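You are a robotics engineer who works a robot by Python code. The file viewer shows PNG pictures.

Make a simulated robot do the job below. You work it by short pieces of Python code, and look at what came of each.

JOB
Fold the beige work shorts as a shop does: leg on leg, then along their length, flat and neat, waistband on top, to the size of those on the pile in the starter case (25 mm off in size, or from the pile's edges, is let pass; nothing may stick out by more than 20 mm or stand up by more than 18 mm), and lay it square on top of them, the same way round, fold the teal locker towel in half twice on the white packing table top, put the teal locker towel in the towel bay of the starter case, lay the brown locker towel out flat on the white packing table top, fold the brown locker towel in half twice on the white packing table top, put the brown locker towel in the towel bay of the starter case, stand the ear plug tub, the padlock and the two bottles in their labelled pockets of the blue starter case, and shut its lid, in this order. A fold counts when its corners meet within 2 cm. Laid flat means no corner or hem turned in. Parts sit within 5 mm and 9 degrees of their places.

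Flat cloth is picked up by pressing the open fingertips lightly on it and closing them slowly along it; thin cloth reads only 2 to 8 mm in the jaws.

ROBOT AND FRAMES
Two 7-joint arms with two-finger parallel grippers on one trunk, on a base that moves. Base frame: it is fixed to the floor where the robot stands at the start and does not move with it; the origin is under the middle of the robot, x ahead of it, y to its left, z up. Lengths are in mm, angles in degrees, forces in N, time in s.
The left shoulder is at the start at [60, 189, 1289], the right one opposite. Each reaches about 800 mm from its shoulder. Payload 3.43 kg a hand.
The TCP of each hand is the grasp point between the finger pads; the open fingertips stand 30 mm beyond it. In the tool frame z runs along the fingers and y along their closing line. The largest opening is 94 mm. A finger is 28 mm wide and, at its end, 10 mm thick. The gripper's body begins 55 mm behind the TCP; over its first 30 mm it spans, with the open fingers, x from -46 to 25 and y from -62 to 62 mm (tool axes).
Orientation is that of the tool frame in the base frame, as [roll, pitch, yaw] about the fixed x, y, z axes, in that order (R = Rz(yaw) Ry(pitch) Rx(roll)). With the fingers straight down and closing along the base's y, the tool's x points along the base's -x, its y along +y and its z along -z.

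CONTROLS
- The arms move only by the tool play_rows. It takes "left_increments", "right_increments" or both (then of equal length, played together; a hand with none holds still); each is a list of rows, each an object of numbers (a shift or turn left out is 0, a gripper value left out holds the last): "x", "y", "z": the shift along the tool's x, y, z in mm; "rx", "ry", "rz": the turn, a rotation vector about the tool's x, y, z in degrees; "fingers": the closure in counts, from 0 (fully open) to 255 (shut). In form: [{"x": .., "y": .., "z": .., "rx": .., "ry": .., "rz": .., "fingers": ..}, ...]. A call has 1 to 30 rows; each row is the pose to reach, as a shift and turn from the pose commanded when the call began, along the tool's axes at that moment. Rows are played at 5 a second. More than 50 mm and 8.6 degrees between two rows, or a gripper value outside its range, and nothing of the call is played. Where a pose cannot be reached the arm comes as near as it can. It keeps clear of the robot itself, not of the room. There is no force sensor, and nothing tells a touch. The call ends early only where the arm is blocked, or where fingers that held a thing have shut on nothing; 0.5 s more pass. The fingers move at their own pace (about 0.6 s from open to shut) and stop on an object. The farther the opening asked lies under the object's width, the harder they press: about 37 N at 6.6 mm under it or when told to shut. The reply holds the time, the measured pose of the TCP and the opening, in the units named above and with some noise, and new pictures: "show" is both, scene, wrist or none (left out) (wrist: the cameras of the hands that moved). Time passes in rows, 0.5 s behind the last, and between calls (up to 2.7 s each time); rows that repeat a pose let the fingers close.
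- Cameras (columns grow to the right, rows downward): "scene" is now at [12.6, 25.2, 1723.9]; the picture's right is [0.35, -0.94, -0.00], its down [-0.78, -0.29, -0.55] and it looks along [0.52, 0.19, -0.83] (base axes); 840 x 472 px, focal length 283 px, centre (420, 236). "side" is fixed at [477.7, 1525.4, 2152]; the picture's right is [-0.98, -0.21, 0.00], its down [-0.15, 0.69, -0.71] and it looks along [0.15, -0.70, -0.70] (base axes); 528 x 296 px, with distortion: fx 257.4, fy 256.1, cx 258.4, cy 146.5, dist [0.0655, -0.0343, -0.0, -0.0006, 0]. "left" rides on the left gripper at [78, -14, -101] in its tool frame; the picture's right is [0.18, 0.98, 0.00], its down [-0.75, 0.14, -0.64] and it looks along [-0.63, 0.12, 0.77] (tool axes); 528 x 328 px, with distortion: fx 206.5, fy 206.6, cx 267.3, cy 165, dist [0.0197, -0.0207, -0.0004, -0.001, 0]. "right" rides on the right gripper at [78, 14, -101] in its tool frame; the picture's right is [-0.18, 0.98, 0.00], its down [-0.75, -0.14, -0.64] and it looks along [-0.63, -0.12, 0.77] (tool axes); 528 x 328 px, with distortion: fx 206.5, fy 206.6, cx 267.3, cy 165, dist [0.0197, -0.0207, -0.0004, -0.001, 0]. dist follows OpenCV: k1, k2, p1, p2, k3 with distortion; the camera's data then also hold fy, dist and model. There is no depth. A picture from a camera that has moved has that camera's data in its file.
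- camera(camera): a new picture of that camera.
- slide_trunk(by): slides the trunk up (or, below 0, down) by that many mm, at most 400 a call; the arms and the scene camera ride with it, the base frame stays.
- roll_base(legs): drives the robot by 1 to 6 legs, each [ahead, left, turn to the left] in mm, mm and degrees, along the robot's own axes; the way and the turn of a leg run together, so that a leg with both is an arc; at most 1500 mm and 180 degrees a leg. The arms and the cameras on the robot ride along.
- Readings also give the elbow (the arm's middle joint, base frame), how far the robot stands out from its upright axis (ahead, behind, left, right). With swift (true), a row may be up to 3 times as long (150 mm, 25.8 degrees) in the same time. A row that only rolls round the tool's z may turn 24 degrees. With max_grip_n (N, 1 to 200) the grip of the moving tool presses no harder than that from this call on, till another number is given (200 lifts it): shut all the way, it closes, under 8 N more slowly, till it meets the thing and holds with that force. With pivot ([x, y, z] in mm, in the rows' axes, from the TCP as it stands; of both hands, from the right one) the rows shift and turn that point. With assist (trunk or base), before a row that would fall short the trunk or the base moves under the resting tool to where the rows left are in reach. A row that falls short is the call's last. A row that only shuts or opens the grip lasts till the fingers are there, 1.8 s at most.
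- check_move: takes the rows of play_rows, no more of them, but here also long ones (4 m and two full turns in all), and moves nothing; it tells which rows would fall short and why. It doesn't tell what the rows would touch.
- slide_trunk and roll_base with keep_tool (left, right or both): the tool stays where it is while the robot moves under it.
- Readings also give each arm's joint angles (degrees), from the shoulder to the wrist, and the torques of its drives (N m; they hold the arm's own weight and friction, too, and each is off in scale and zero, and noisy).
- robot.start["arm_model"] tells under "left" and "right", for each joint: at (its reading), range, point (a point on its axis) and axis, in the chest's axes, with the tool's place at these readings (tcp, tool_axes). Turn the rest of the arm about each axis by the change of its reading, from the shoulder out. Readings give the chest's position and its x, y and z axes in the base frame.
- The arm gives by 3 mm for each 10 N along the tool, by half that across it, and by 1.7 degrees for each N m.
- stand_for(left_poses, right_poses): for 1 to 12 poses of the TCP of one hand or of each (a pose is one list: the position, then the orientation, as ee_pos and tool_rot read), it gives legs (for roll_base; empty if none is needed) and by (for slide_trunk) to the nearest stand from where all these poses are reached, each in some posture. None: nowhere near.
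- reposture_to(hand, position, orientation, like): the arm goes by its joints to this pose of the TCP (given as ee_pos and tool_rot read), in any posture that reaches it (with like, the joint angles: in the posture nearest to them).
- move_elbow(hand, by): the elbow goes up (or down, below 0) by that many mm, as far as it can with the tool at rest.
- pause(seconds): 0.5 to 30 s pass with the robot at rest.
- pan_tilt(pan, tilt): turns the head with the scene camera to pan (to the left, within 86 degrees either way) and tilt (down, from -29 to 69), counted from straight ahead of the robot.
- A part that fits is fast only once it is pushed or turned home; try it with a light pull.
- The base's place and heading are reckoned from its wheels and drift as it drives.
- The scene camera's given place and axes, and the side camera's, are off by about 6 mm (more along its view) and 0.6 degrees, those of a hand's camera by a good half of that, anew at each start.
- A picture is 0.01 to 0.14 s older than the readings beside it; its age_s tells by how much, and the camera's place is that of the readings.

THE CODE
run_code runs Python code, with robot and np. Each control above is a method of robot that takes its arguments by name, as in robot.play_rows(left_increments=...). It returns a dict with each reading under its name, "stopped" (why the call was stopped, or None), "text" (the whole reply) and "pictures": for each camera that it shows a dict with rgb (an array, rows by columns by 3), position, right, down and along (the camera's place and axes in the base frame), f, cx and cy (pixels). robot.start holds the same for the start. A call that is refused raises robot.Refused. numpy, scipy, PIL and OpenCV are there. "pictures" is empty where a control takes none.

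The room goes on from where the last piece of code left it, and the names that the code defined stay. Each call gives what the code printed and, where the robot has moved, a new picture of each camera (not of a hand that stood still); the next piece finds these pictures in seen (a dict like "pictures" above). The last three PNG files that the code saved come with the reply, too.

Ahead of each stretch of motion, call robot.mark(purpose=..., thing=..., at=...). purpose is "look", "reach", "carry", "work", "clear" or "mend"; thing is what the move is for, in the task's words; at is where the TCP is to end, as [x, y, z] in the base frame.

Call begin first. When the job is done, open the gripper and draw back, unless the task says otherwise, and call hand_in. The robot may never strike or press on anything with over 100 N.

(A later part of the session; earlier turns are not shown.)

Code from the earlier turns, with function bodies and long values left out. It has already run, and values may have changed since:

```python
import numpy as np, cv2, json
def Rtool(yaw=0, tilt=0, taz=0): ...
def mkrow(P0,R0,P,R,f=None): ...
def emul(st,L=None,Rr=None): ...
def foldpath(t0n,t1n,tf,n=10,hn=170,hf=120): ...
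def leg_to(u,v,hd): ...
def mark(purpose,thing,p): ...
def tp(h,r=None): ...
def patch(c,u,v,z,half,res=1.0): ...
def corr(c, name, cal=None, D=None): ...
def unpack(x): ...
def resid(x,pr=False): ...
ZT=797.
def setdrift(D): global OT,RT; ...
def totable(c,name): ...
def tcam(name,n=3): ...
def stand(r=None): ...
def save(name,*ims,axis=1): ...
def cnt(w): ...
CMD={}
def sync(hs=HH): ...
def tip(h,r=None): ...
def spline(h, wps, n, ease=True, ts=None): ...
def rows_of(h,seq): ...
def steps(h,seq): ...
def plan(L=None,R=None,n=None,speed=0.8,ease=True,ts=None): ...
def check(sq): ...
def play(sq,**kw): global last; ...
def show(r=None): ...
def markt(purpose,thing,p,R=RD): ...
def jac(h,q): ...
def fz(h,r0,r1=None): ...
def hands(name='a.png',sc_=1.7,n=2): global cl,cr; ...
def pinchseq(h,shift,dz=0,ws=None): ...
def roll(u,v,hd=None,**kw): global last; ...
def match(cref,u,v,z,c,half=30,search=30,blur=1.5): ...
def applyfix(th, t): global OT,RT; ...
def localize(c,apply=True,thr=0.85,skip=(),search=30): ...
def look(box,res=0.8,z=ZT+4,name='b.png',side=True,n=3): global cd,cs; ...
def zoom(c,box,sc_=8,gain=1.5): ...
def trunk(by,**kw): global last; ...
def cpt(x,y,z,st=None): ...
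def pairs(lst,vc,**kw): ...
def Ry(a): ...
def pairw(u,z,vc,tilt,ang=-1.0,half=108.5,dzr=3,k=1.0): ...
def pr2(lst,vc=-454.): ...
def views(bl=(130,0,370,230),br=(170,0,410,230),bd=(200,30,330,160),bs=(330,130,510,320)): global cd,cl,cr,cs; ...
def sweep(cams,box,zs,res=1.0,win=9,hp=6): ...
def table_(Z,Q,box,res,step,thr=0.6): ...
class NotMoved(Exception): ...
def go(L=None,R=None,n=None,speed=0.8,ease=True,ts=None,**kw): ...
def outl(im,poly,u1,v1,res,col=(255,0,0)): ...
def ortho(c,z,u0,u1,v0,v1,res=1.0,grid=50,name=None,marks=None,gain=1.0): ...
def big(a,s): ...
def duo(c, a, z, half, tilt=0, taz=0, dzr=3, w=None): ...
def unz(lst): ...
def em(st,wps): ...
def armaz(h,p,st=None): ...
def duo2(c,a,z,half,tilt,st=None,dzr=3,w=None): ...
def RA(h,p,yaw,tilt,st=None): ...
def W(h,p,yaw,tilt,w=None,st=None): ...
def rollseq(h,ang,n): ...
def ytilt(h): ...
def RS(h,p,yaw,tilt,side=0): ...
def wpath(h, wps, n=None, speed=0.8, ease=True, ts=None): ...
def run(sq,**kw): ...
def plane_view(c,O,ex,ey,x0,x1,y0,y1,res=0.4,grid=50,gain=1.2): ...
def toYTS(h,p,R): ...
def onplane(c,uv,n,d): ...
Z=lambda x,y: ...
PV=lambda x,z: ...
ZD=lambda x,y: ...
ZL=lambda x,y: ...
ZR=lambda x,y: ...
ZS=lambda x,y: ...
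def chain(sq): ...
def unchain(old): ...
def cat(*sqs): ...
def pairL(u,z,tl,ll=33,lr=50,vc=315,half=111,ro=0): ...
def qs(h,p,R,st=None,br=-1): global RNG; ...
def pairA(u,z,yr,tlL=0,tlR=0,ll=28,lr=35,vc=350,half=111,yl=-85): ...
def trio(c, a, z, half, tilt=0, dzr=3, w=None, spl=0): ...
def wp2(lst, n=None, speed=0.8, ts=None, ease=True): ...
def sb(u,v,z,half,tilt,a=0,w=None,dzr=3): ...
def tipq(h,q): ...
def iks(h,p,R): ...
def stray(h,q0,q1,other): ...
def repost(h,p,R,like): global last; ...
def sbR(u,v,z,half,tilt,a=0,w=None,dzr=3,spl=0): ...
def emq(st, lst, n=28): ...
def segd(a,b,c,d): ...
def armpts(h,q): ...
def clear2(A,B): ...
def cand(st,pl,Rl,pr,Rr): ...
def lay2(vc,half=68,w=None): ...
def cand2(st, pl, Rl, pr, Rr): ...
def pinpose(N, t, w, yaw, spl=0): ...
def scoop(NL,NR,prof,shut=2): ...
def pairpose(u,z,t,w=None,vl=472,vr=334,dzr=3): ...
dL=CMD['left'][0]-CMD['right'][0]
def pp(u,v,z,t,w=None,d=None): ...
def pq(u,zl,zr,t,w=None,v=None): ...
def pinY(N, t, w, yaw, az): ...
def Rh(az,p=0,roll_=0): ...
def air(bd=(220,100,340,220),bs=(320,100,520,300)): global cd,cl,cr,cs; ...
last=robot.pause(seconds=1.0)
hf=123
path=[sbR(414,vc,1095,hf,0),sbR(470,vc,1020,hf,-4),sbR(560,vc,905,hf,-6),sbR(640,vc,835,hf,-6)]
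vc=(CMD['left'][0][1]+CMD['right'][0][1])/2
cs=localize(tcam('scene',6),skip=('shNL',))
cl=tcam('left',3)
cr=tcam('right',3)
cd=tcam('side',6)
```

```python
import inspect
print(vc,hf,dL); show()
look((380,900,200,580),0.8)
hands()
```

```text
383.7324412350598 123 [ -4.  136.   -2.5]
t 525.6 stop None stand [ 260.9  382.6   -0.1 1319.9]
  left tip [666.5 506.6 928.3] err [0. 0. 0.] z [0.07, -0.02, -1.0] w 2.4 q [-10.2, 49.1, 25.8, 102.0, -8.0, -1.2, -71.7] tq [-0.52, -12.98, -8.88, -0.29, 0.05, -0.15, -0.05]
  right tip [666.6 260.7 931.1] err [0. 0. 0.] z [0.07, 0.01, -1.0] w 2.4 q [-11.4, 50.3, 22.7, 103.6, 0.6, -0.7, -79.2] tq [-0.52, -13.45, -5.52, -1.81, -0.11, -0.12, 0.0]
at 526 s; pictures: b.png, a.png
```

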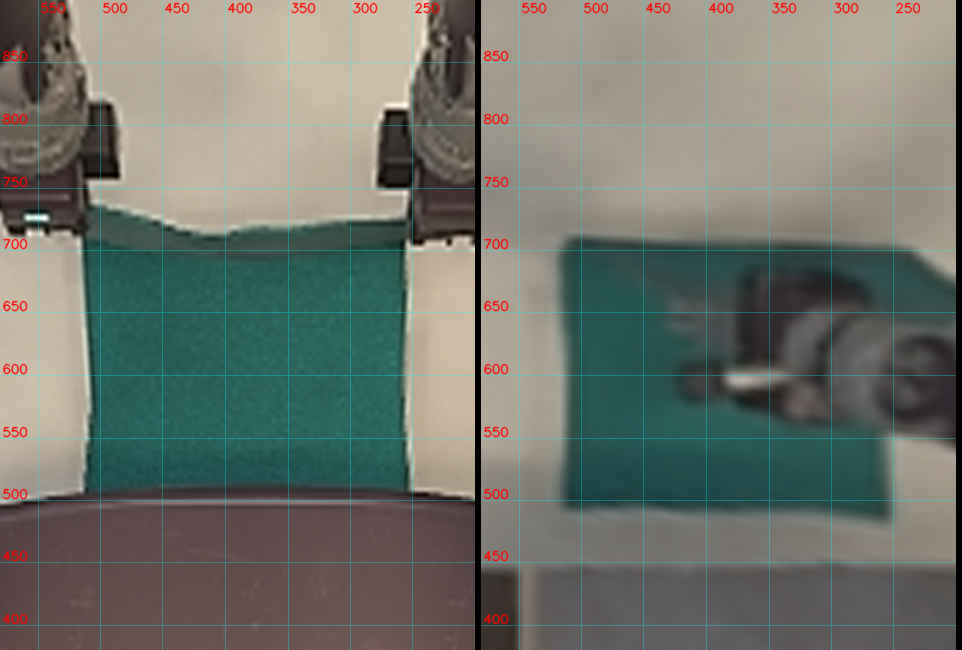

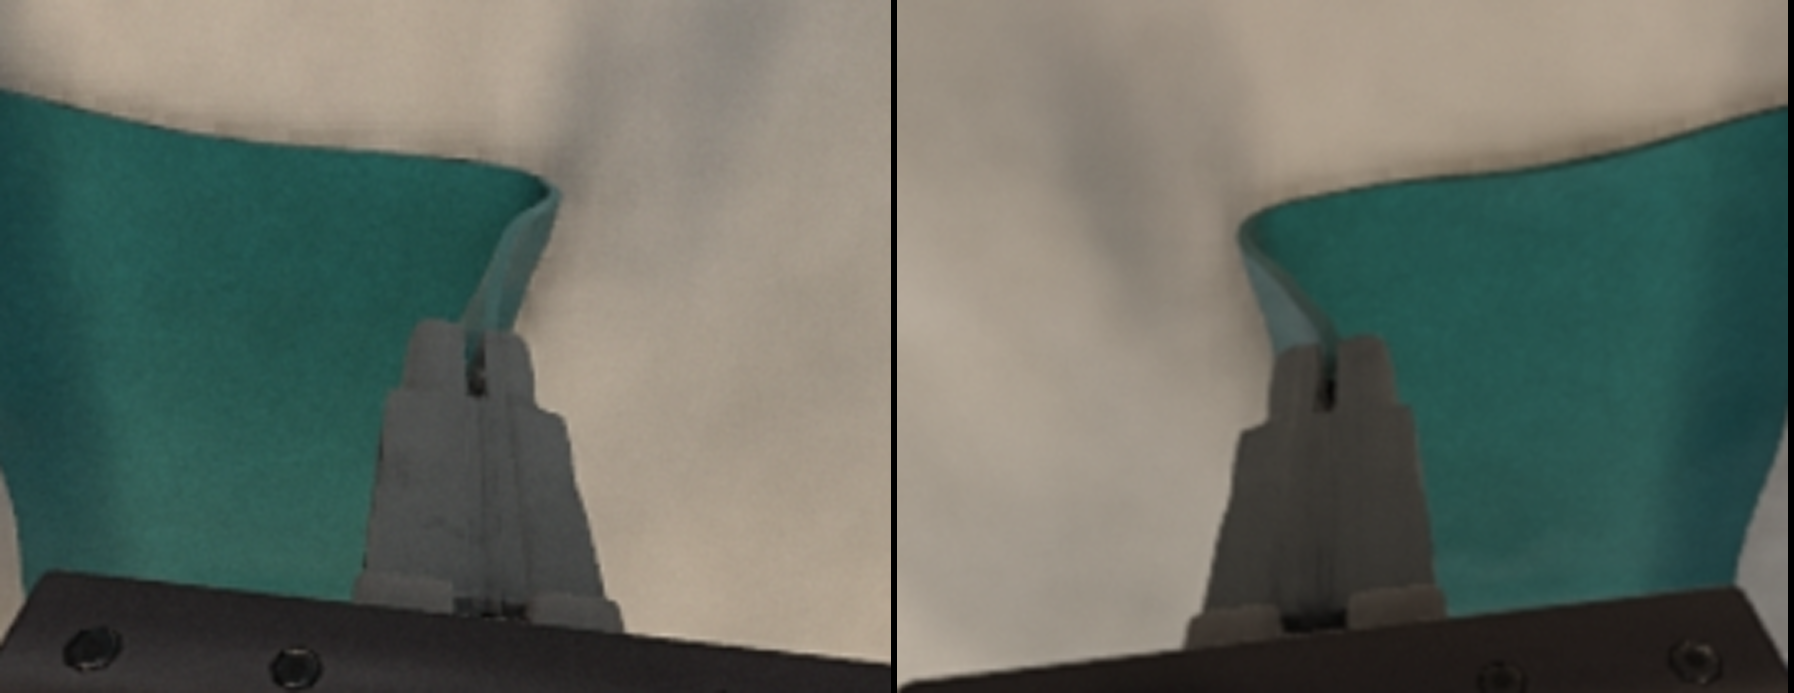

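```python
st=stand()
for s,u,z,t in [(st,650,890,20),(st,640,885,25),((140,382.6,0,1320),520,885,25),((140,382.6,0,1320),512,830,40),((140,382.6,0,1320),505,809,45),((140,382.6,0,1320),490,830,45)]:
    a,b=sbR(u,vc,z,hf,t)
    print(u,z,t,cand(s,a[0],a[1],b[0],b[1]))
```

```text
650 890 20 ([-14.0, 52.0, 38.0, 103.0, 9.0, -33.0, -84.0], [-15.0, 52.0, 37.0, 103.0, 10.0, -32.0, -84.0], np.int64(233))
640 885 25 ([-16.0, 52.0, 44.0, 102.0, 10.0, -42.0, -83.0], [-17.0, 55.0, 38.0, 106.0, 10.0, -44.0, -82.0], np.int64(216))
520 885 25 ([-16.0, 52.0, 44.0, 101.0, 10.0, -42.0, -83.0], [-17.0, 55.0, 38.0, 106.0, 10.0, -43.0, -82.0], np.int64(217))
512 830 40 ([-22.0, 82.0, 29.0, 103.0, 14.0, -72.0, -78.0], [-22.0, 82.0, 28.0, 104.0, 15.0, -72.0, -77.0], np.int64(157))
505 809 45 ([-25.0, 76.0, 55.0, 78.0, 18.0, -71.0, -78.0], [-25.0, 79.0, 48.0, 84.0, 18.0, -73.0, -77.0], np.int64(160))
490 830 45 ([-27.0, 61.0, 76.0, 67.0, 20.0, -67.0, -78.0], [-28.0, 64.0, 69.0, 74.0, 21.0, -70.0, -77.0], np.int64(167))
at 526 s; pictures: none, as the robot has not moved
```

```python
a,b=sbR(505,vc,809,hf,45); markt('work','teal locker towel',(a[0]+b[0])/2,a[1])
L,R_=unz([sbR(642,vc,890,hf,22)])
go(L,R_,speed=0.7)
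roll(140,382.6,0)
cs=localize(tcam('scene',4),search=45,skip=('shNL',)); sync(); show()
look((400,800,200,580),0.7)
cl=tcam('left',2);cr=tcam('right',2)
save('a.png',big(cl['rgb'],1.7),big(cr['rgb'],1.7))
```

```text
fix deg -0.12 [ 3.5 -1. ] [('towL 0.87', [-0.1, -1.0]), ('towR 0.96', [0.1, 1.0])]
t 530.0 stop None stand [ 138.2  380.4   -0.4 1320.2]
  left tip [519.1 505.5 891. ] err [0. 0. 0.] z [0.37, -0.01, -0.93] w 2.4 q [-14.8, 51.1, 41.3, 103.9, 8.6, -37.8, -83.0] tq [0.35, -10.66, -7.43, -0.03, 0.09, -0.4, -0.04]
  right tip [518.5 259.7 894.7] err [0. 0. 0.] z [0.37, 0.0, -0.93] w 2.4 q [-16.7, 54.1, 34.9, 108.3, 9.7, -38.7, -82.1] tq [-0.68, -11.03, -4.68, -1.05, -0.07, -0.44, -0.01]
at 530 s; pictures: scene, right, left, side, b.png, a.png
```

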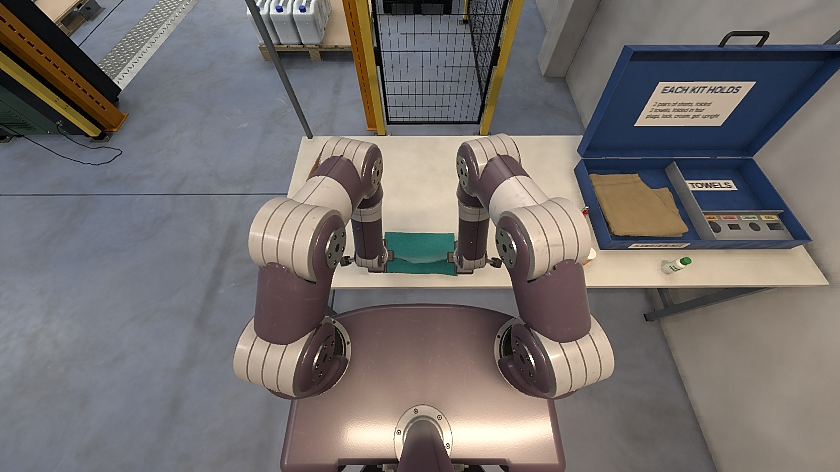

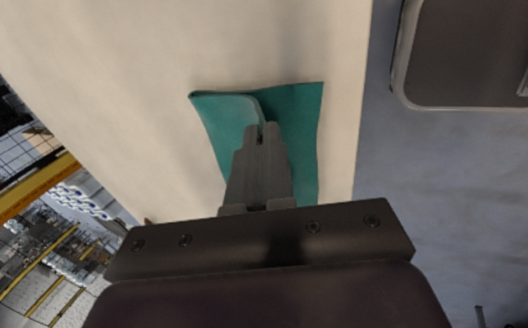

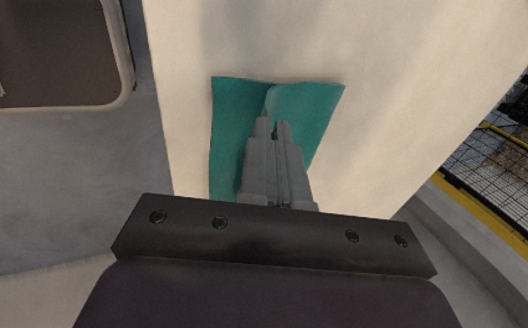

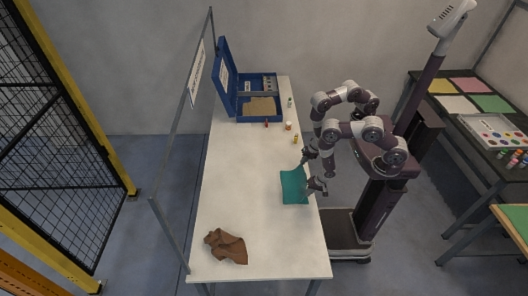

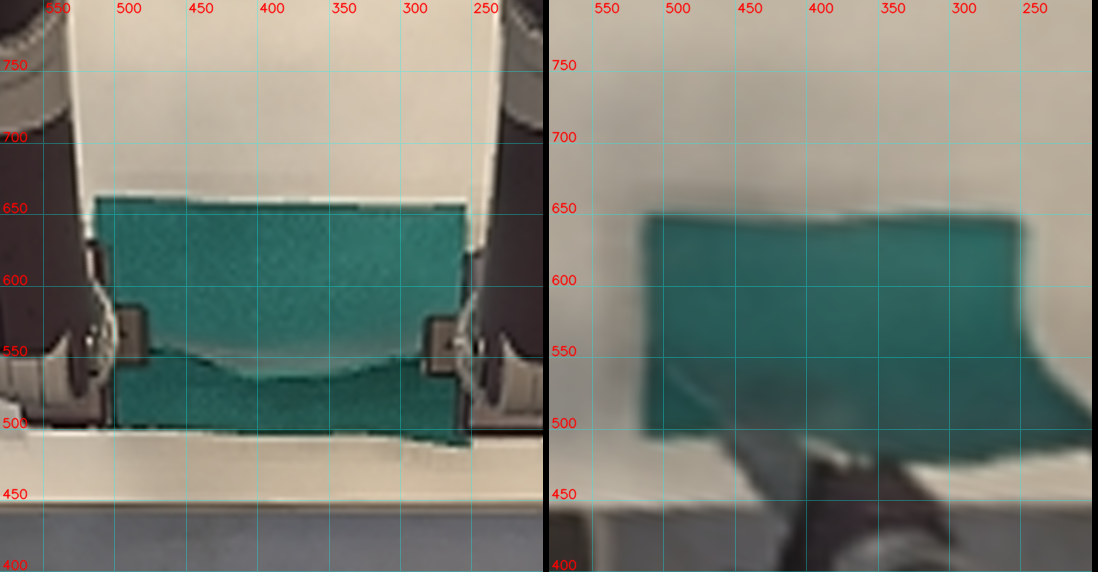

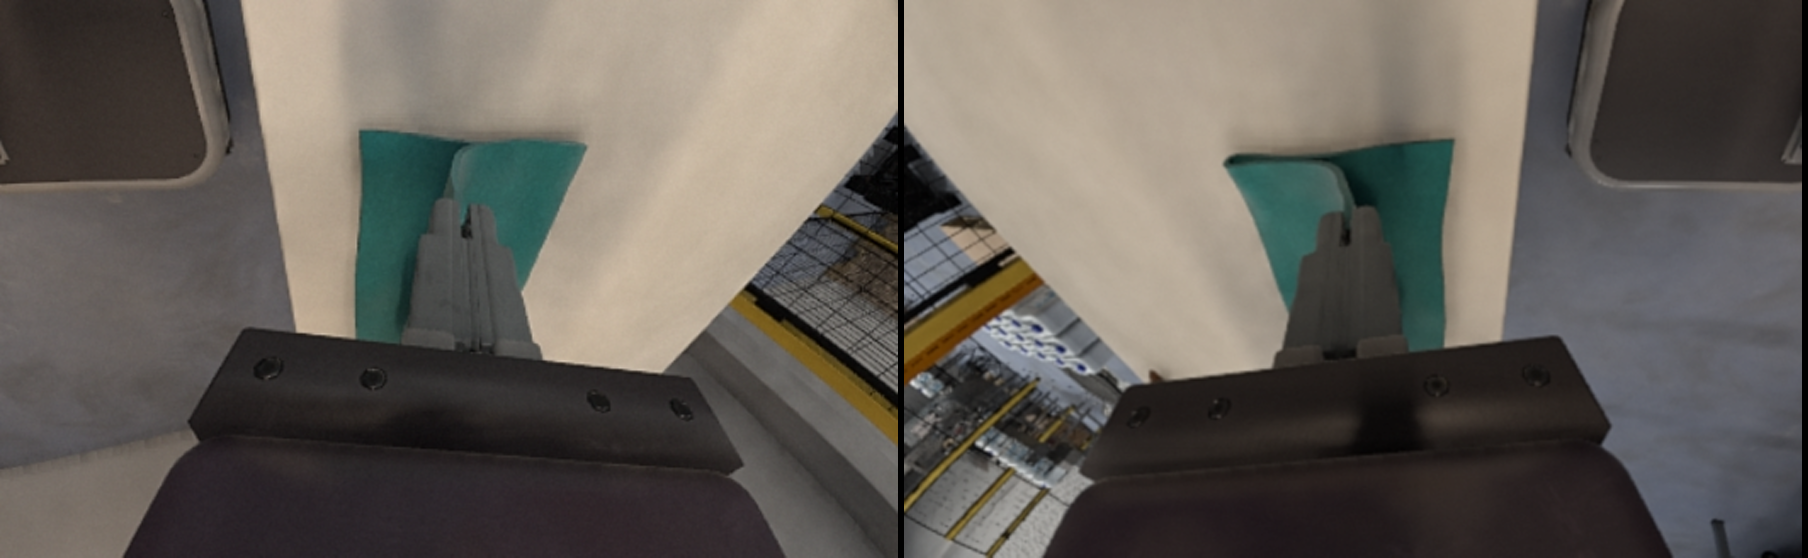

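```python
save('a.png',ortho(cl,ZT+3,440,720,420,560,0.35,20),ortho(cr,ZT+3,440,720,200,340,0.35,20))
save('b.png',zoom(cl,(190,55,360,150),5.5),zoom(cr,(175,60,345,155),5.5))
```

```text
at 530 s; pictures: a.png, b.png
```

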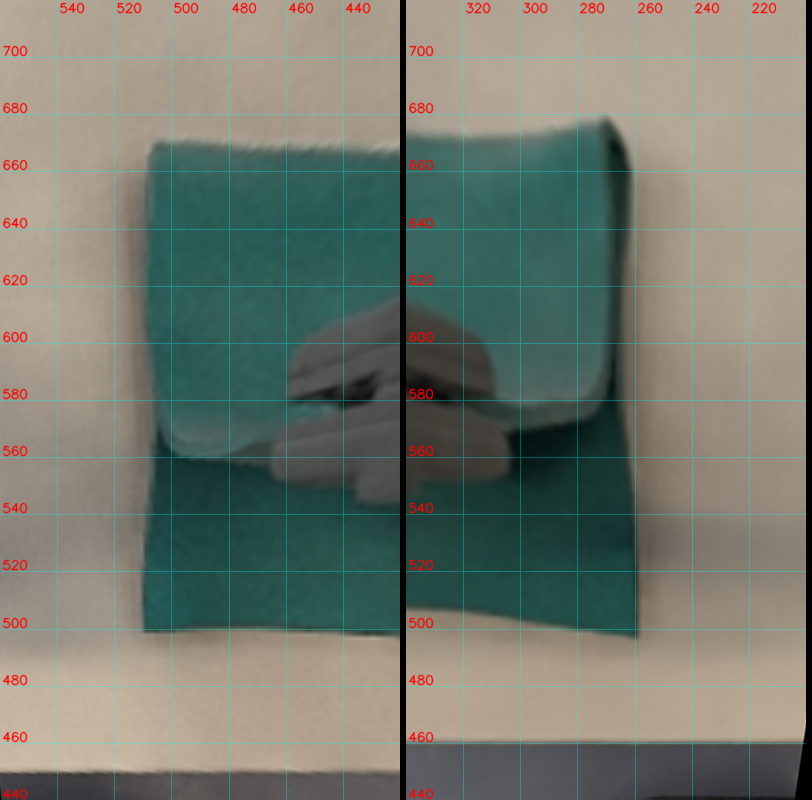

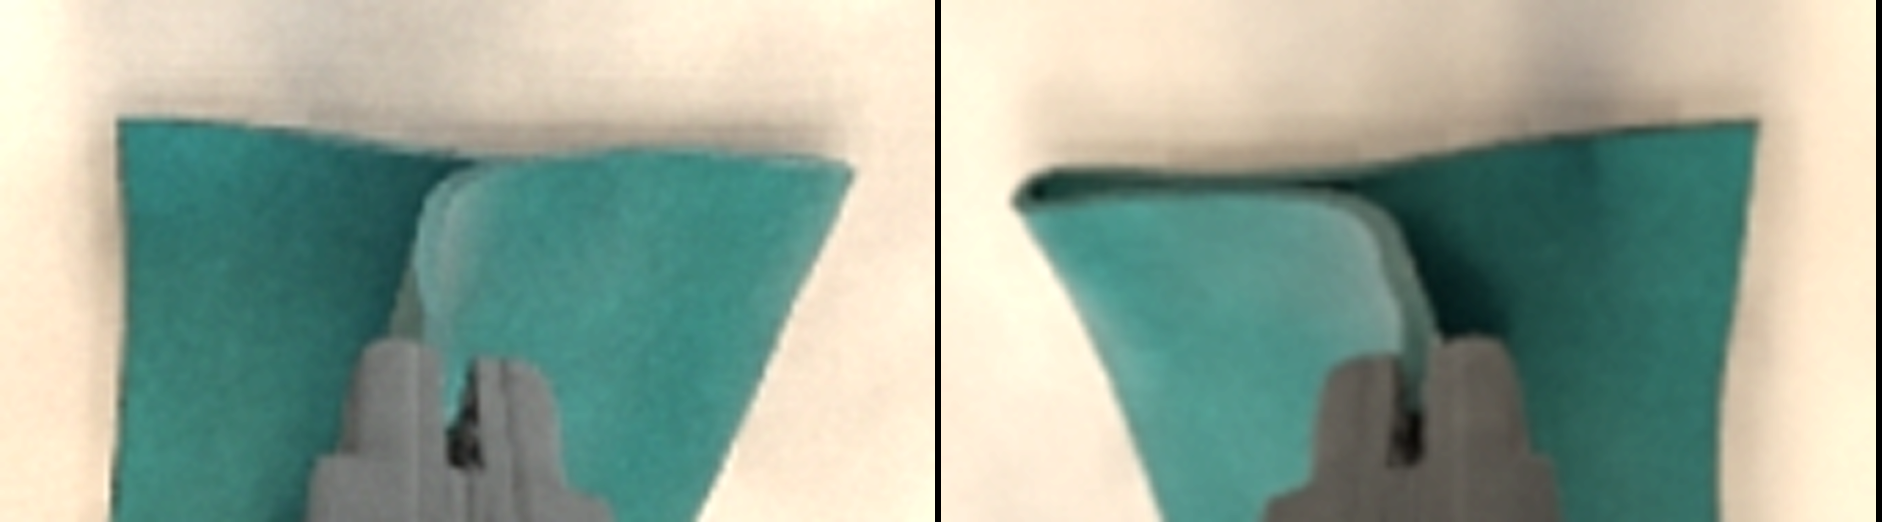

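```python
st=stand()
for u,z,t in [(590,945,24),(690,988,28),(690,988,35),(690,950,32),(640,922,30),(572,882,32),(530,842,40),(509,809,45)]:
    a,b=sbR(u,vc,z,hf,t)
    print(u,z,t,cand(st,a[0],a[1],b[0],b[1]))
```

```text
590 945 24 ([-11.0, 44.0, 36.0, 101.0, 12.0, -25.0, -90.0], [-14.0, 49.0, 25.0, 108.0, 12.0, -26.0, -89.0], np.int64(246))
690 988 28 ([-9.0, 49.0, 20.0, 95.0, 20.0, -13.0, -101.0], [-11.0, 52.0, 14.0, 98.0, 22.0, -13.0, -102.0], np.int64(246))
690 988 35 ([-9.0, 49.0, 22.0, 98.0, 13.0, -25.0, -94.0], [-11.0, 52.0, 16.0, 101.0, 15.0, -25.0, -94.0], np.int64(246))
690 950 32 ([-9.0, 49.0, 35.0, 84.0, 15.0, -20.0, -96.0], [-11.0, 52.0, 28.0, 88.0, 16.0, -21.0, -96.0], np.int64(246))
640 922 30 ([-10.0, 49.0, 39.0, 88.0, 12.0, -27.0, -91.0], [-12.0, 52.0, 33.0, 92.0, 13.0, -27.0, -91.0], np.int64(246))
572 882 32 ([-14.0, 55.0, 43.0, 94.0, 11.0, -44.0, -86.0], [-16.0, 58.0, 37.0, 98.0, 12.0, -45.0, -85.0], np.int64(233))
530 842 40 ([-18.0, 73.0, 38.0, 96.0, 13.0, -67.0, -81.0], [-21.0, 73.0, 37.0, 98.0, 14.0, -66.0, -80.0], np.int64(182))
509 809 45 ([-23.0, 82.0, 43.0, 86.0, 17.0, -74.0, -78.0], [-26.0, 85.0, 36.0, 92.0, 18.0, -75.0, -76.0], np.int64(154))
at 530 s; pictures: none, as the robot has not moved
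```

```python
a,b=sbR(690,vc,950,hf,32); markt('mend','teal locker towel',(a[0]+b[0])/2,a[1])
L,R_=unz([sbR(590,vc,948,hf,28),sbR(670,vc,984,hf,32),sbR(702,vc,975,hf,34),sbR(690,vc,950,hf,33),sbR(660,vc,935,hf,32)])
go(L,R_,speed=0.55); show()
look((400,800,200,580),0.7)
cl=tcam('left',2);cr=tcam('right',2)
save('a.png',zoom(cl,(150,30,380,170),4),zoom(cr,(155,30,385,170),4))
save('c.png',ortho(cl,ZT+3,440,760,420,560,0.4,20),ortho(cr,ZT+3,440,760,200,340,0.4,20))
```

```text
t 533.6 stop None stand [ 138.3  380.4   -0.4 1320.1]
  left tip [661.  506.2 935.1] err [ 1.  -0.5  0.1] z [0.53, -0.0, -0.85] w 2.4 q [-10.4, 51.7, 31.5, 92.9, 11.9, -28.2, -91.5] tq [0.13, -13.21, -9.95, -1.23, -0.05, -0.56, -0.04]
  right tip [661.3 261.  937.7] err [ 1.3  0.3 -0.3] z [0.53, 0.0, -0.85] w 2.4 q [-11.9, 54.4, 25.7, 96.5, 12.6, -28.9, -91.1] tq [-0.59, -14.16, -6.68, -3.0, -0.08, -0.56, -0.06]
at 534 s; pictures: scene, right, left, side, b.png, a.png, c.png
```

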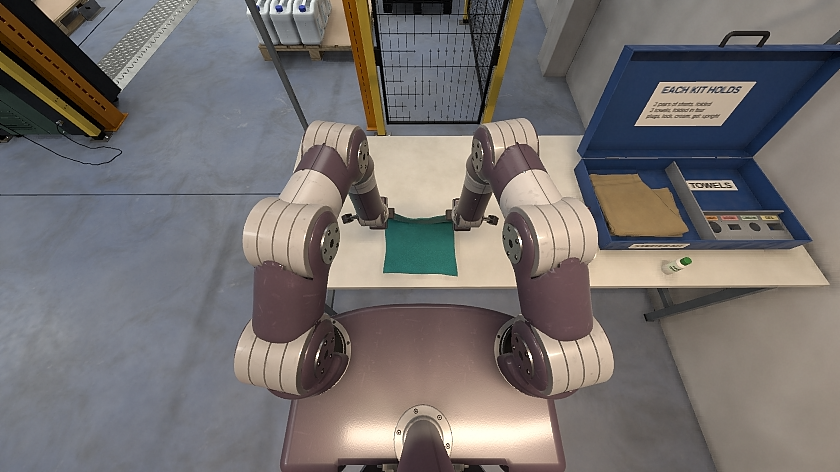

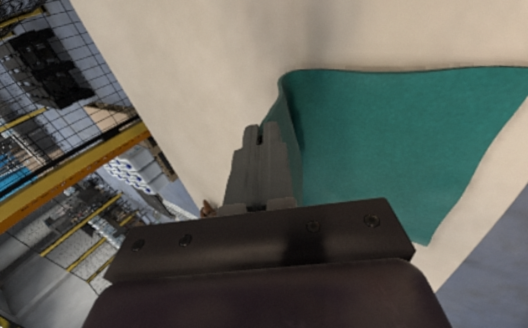

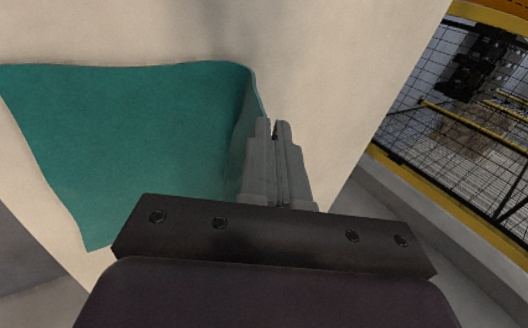

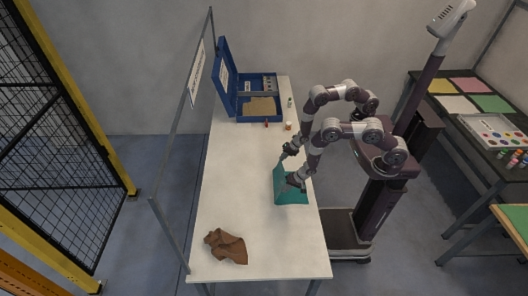

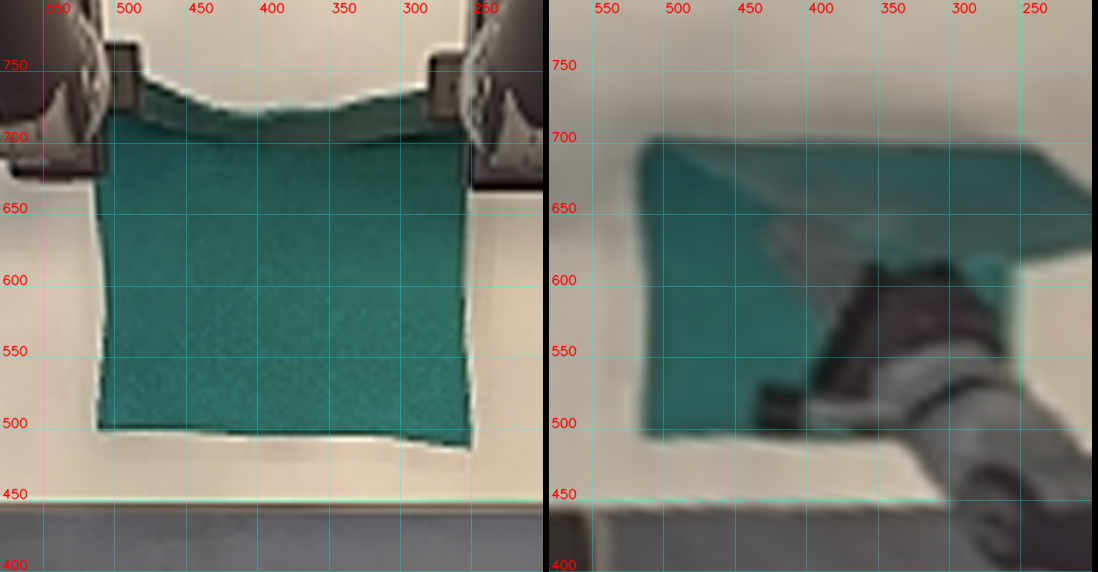

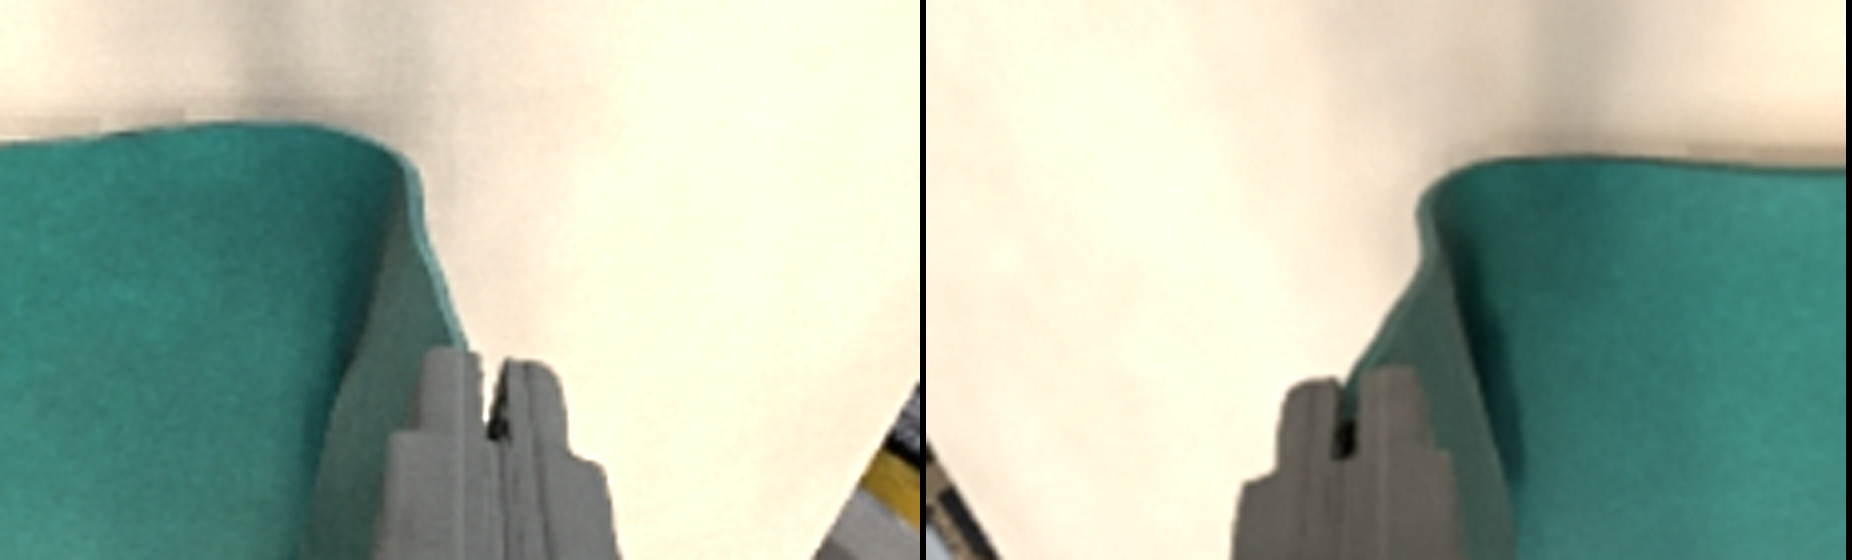

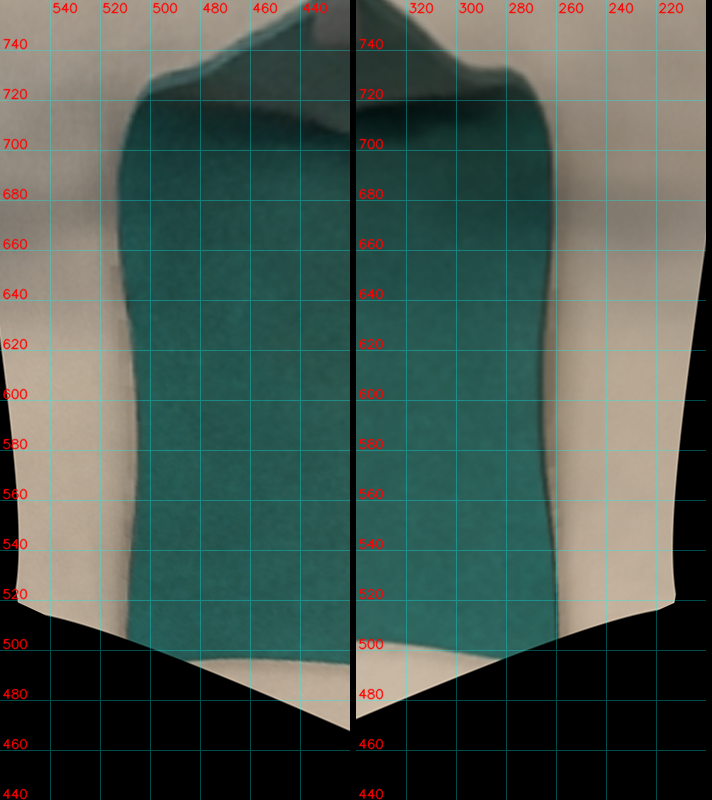

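```python
a,b=sbR(507,vc,809,hf,45); markt('work','teal locker towel',(a[0]+b[0])/2,a[1])
L,R_=unz([sbR(610,vc,884,hf,34),sbR(565,vc,846,hf,40),sbR(530,vc,822,hf,45)])
go(L,R_,speed=0.55); show()
look((400,800,200,580),0.7)
cl=tcam('left',2);cr=tcam('right',2)
save('a.png',zoom(cl,(150,40,380,180),4),zoom(cr,(155,40,385,180),4))
save('c.png',ortho(cl,ZT+3,440,720,440,560,0.35,20),ortho(cr,ZT+3,440,720,200,320,0.35,20))
```

```text
t 536.4 stop None stand [ 138.3  380.4   -0.4 1320. ]
  left tip [530.8 507.1 822.2] err [0.8 0.4 0.2] z [0.7, 0.0, -0.71] w 2.4 q [-20.7, 74.4, 49.2, 83.4, 15.7, -70.5, -80.2] tq [-0.21, -10.92, -4.34, 1.27, 0.16, -0.88, 0.01]
  right tip [531.1 261.  824.8] err [ 1.1  0.3 -0.2] z [0.7, -0.0, -0.71] w 2.4 q [-23.2, 76.5, 43.3, 88.0, 16.9, -70.9, -78.8] tq [-1.17, -10.25, -2.71, 0.67, 0.09, -0.9, 0.03]
at 536 s; pictures: scene, right, left, side, b.png, a.png, c.png
```

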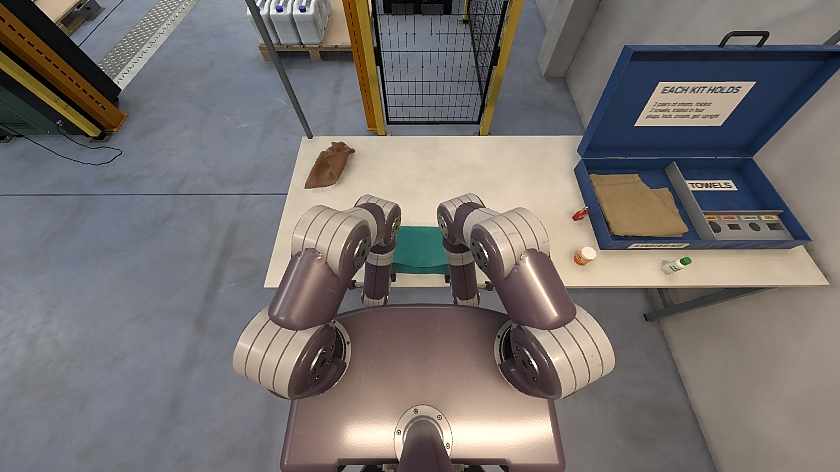

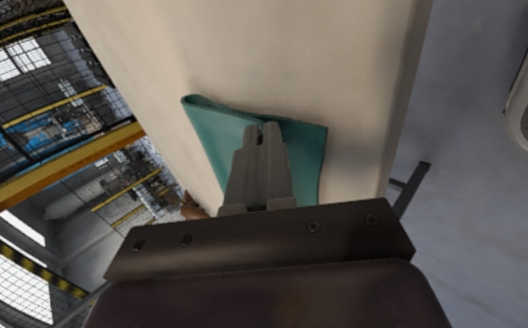

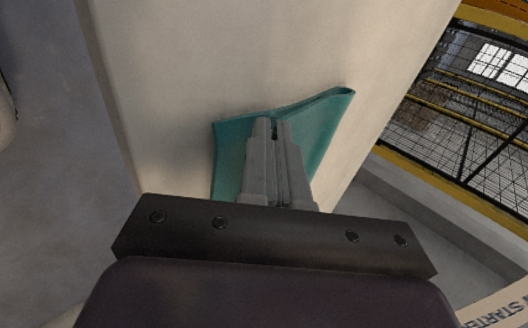

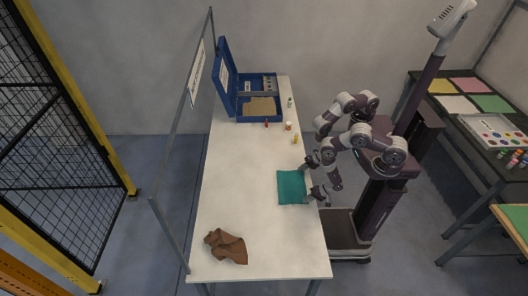

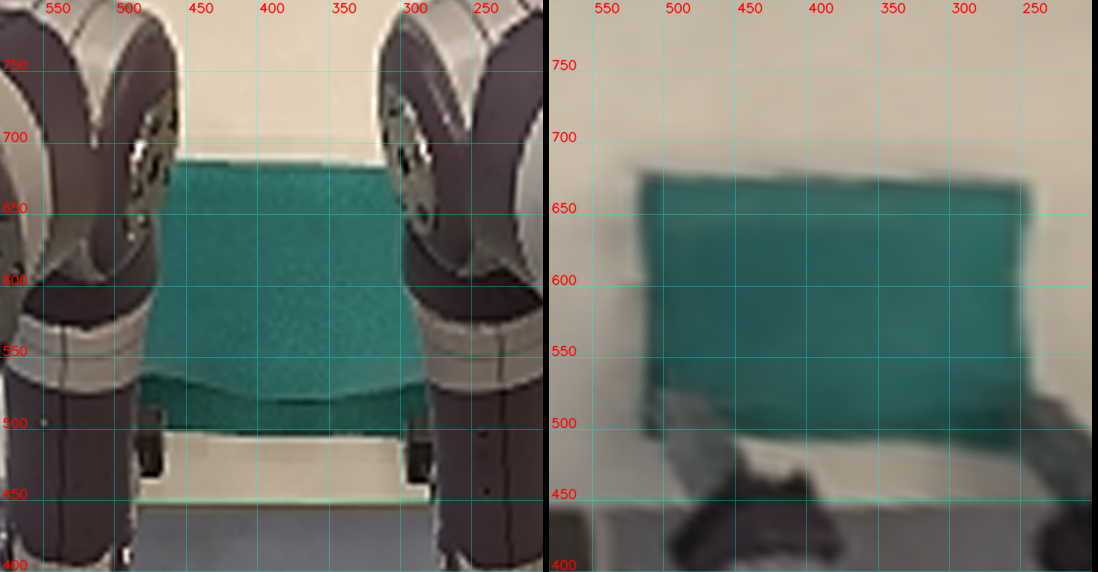

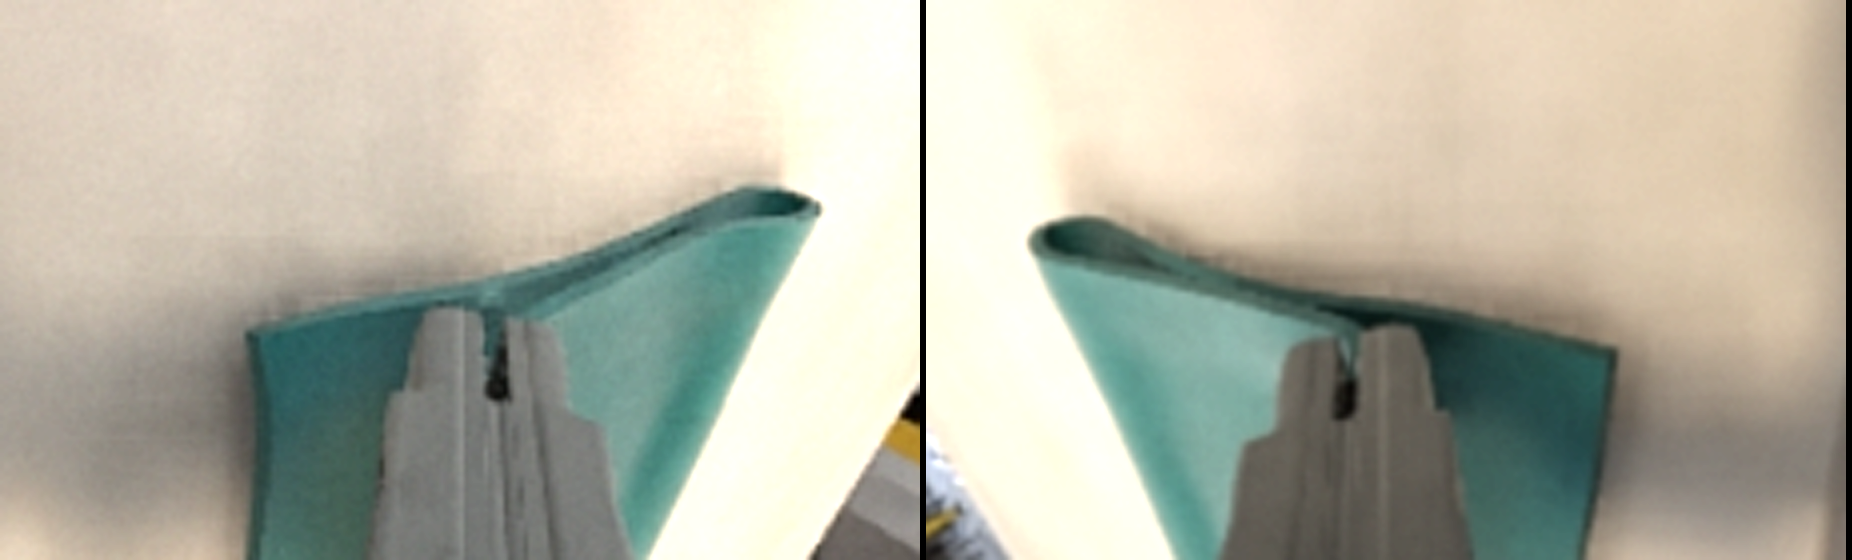

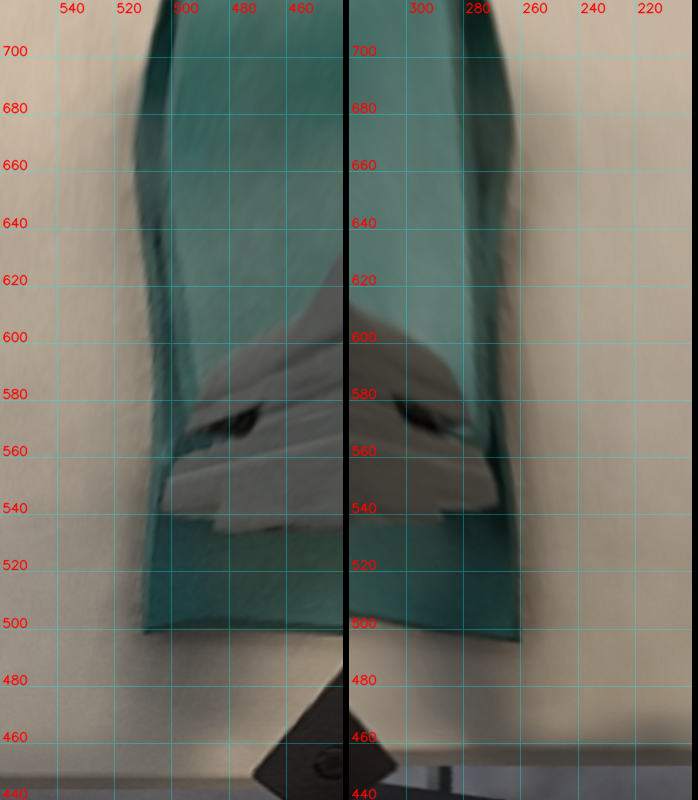

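```python
Rl=Ry(-48)@Rtool(-90); Rr_=Ry(-48)@Rtool(90)
go([(np.array([512,506.7,811.5]),Rl,None)],[(np.array([509,260.7,814]),Rr_,None)],n=4); show()
look((400,800,200,580),0.7)
cl=tcam('left',2);cr=tcam('right',2)
save('a.png',zoom(cl,(190,70,370,180),5),zoom(cr,(165,70,345,180),5))
save('c.png',ortho(cl,ZT+3,440,720,440,560,0.35,20),ortho(cr,ZT+3,440,720,200,320,0.35,20))
```

```text
t 537.6 stop None stand [ 138.3  380.4   -0.4 1320. ]
  left tip [513.5 506.8 811.5] err [ 1.5  0.1 -0. ] z [0.74, 0.0, -0.67] w 2.4 q [-24.4, 79.3, 50.8, 79.8, 18.8, -76.1, -77.7] tq [-1.11, -8.88, -2.51, 1.2, 0.23, -0.7, 0.07]
  right tip [510.1 260.8 814.1] err [1.1 0.1 0.1] z [0.74, -0.0, -0.67] w 2.4 q [-27.5, 81.5, 45.3, 84.6, 20.5, -76.9, -75.8] tq [-1.64, -9.3, -2.24, 0.48, 0.09, -0.67, 0.03]
at 538 s; pictures: scene, right, left, side, b.png, a.png, c.png
```

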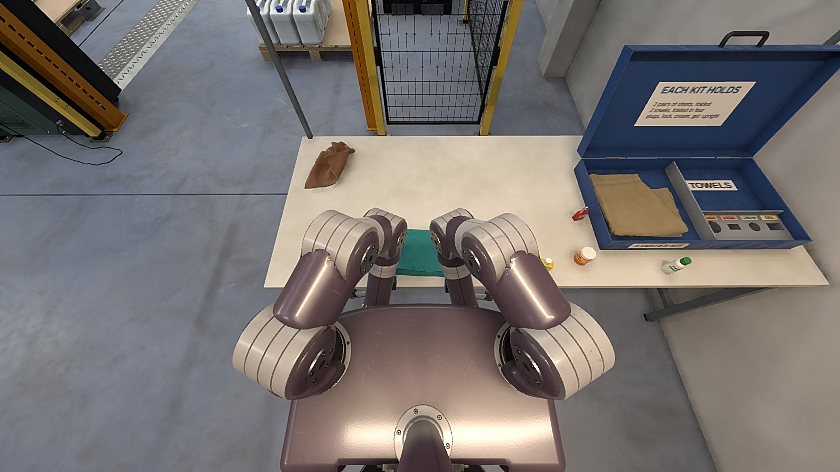

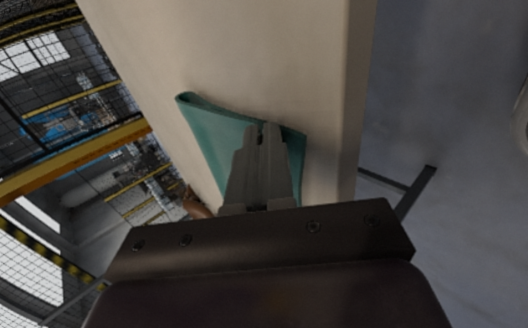

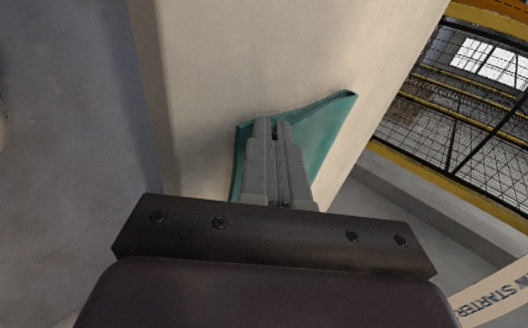

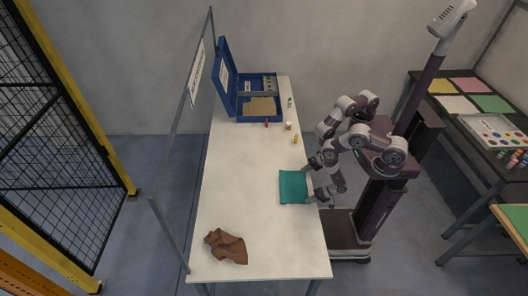

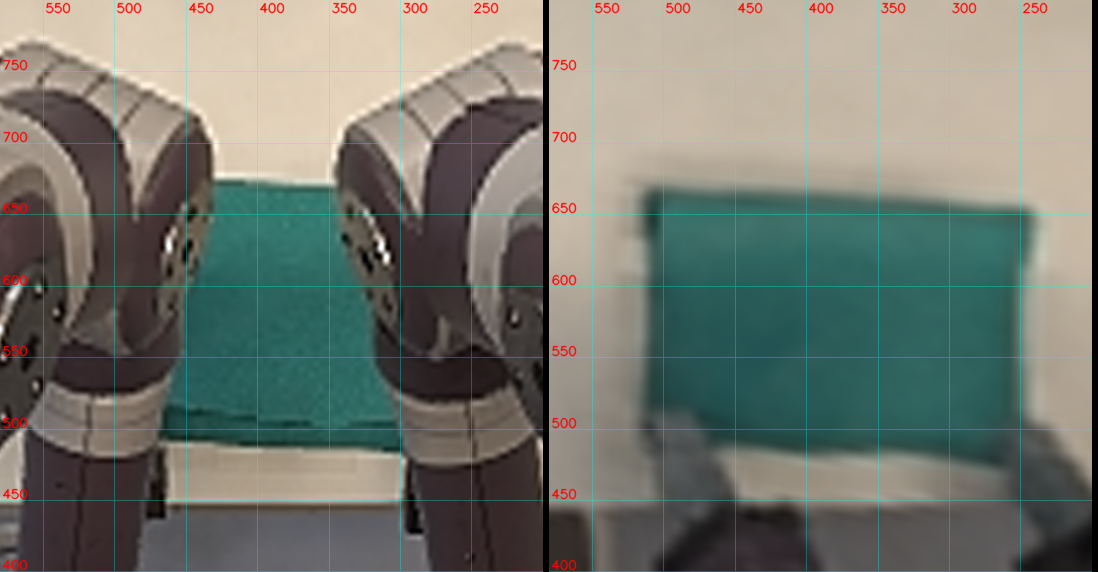

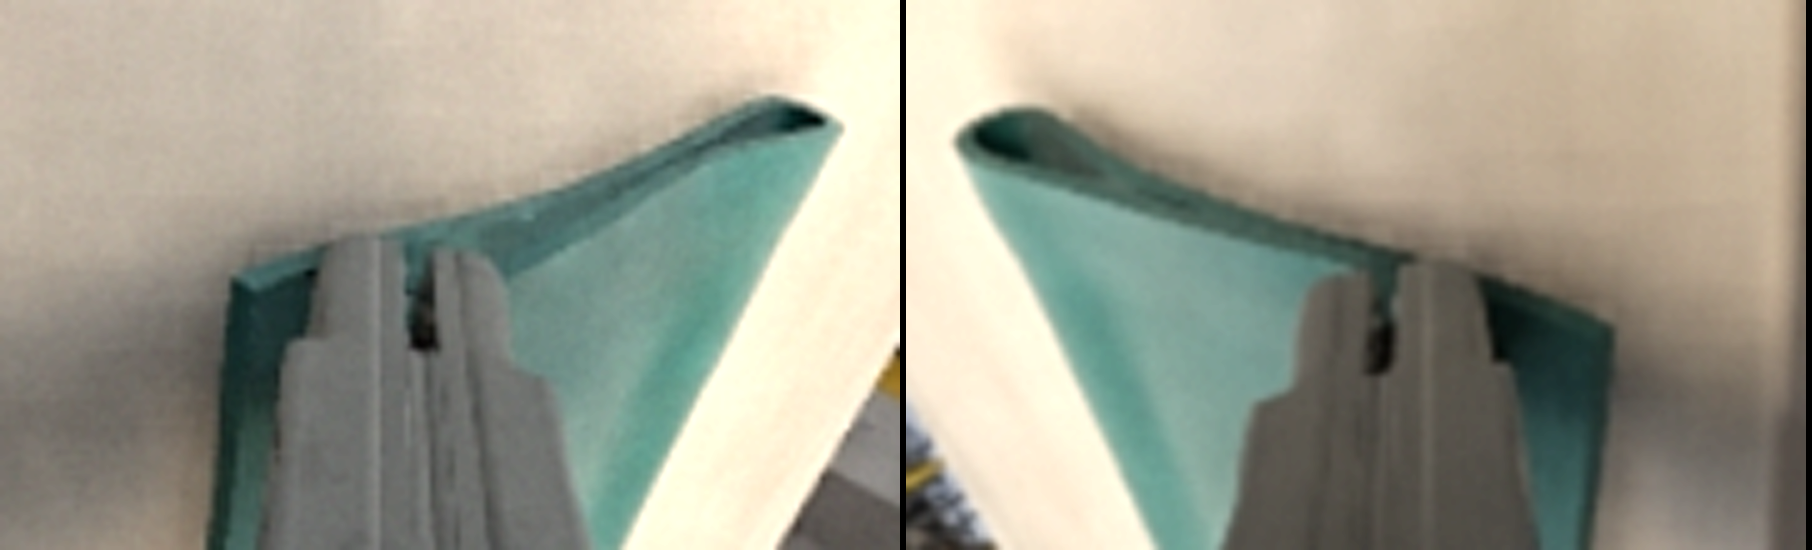

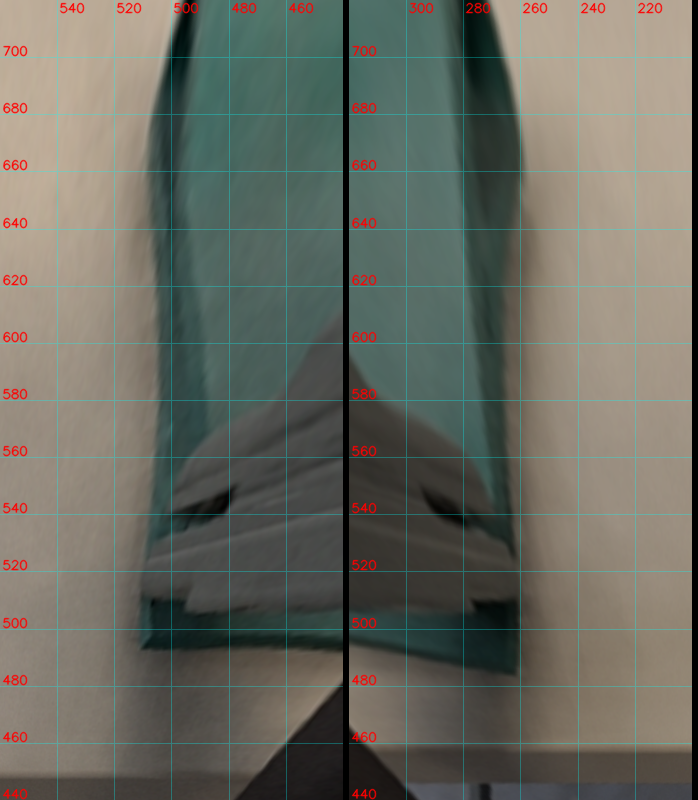

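```python
def two(ul,ur,z,t,w=None): return (np.array([ul,506.7,z]),Ry(-t)@Rtool(-90),w),(np.array([ur,260.7,z+2.6]),Ry(-t)@Rtool(90),w)
L,R_=unz([two(520,516,828,47),two(519,515,846,46),two(514,510,841,47),two(507,503,824,48),two(502,498,811.5,48)])
go(L,R_,n=10); show()
look((400,800,200,580),0.7)
cl=tcam('left',2);cr=tcam('right',2)
save('a.png',zoom(cl,(190,70,370,180),5),zoom(cr,(165,70,345,180),5))
save('c.png',ortho(cl,ZT+3,440,720,440,560,0.35,20),ortho(cr,ZT+3,440,720,200,320,0.35,20))
```

```text
t 539.9 stop None stand [ 138.3  380.4   -0.4 1320. ]
  left tip [503.2 506.7 811.4] err [ 1.2  0.  -0.1] z [0.74, 0.0, -0.67] w 2.4 q [-26.0, 79.3, 51.9, 80.1, 19.7, -76.7, -76.5] tq [-0.5, -9.45, -2.65, 1.84, 0.16, -0.65, 0.05]
  right tip [499.4 261.4 813.6] err [ 1.4  0.7 -0.5] z [0.74, 0.0, -0.67] w 2.4 q [-29.5, 81.5, 46.6, 84.7, 21.7, -77.6, -74.2] tq [-0.94, -9.62, -1.61, 0.13, -0.04, -0.69, 0.04]
at 540 s; pictures: scene, right, left, side, b.png, a.png, c.png
```

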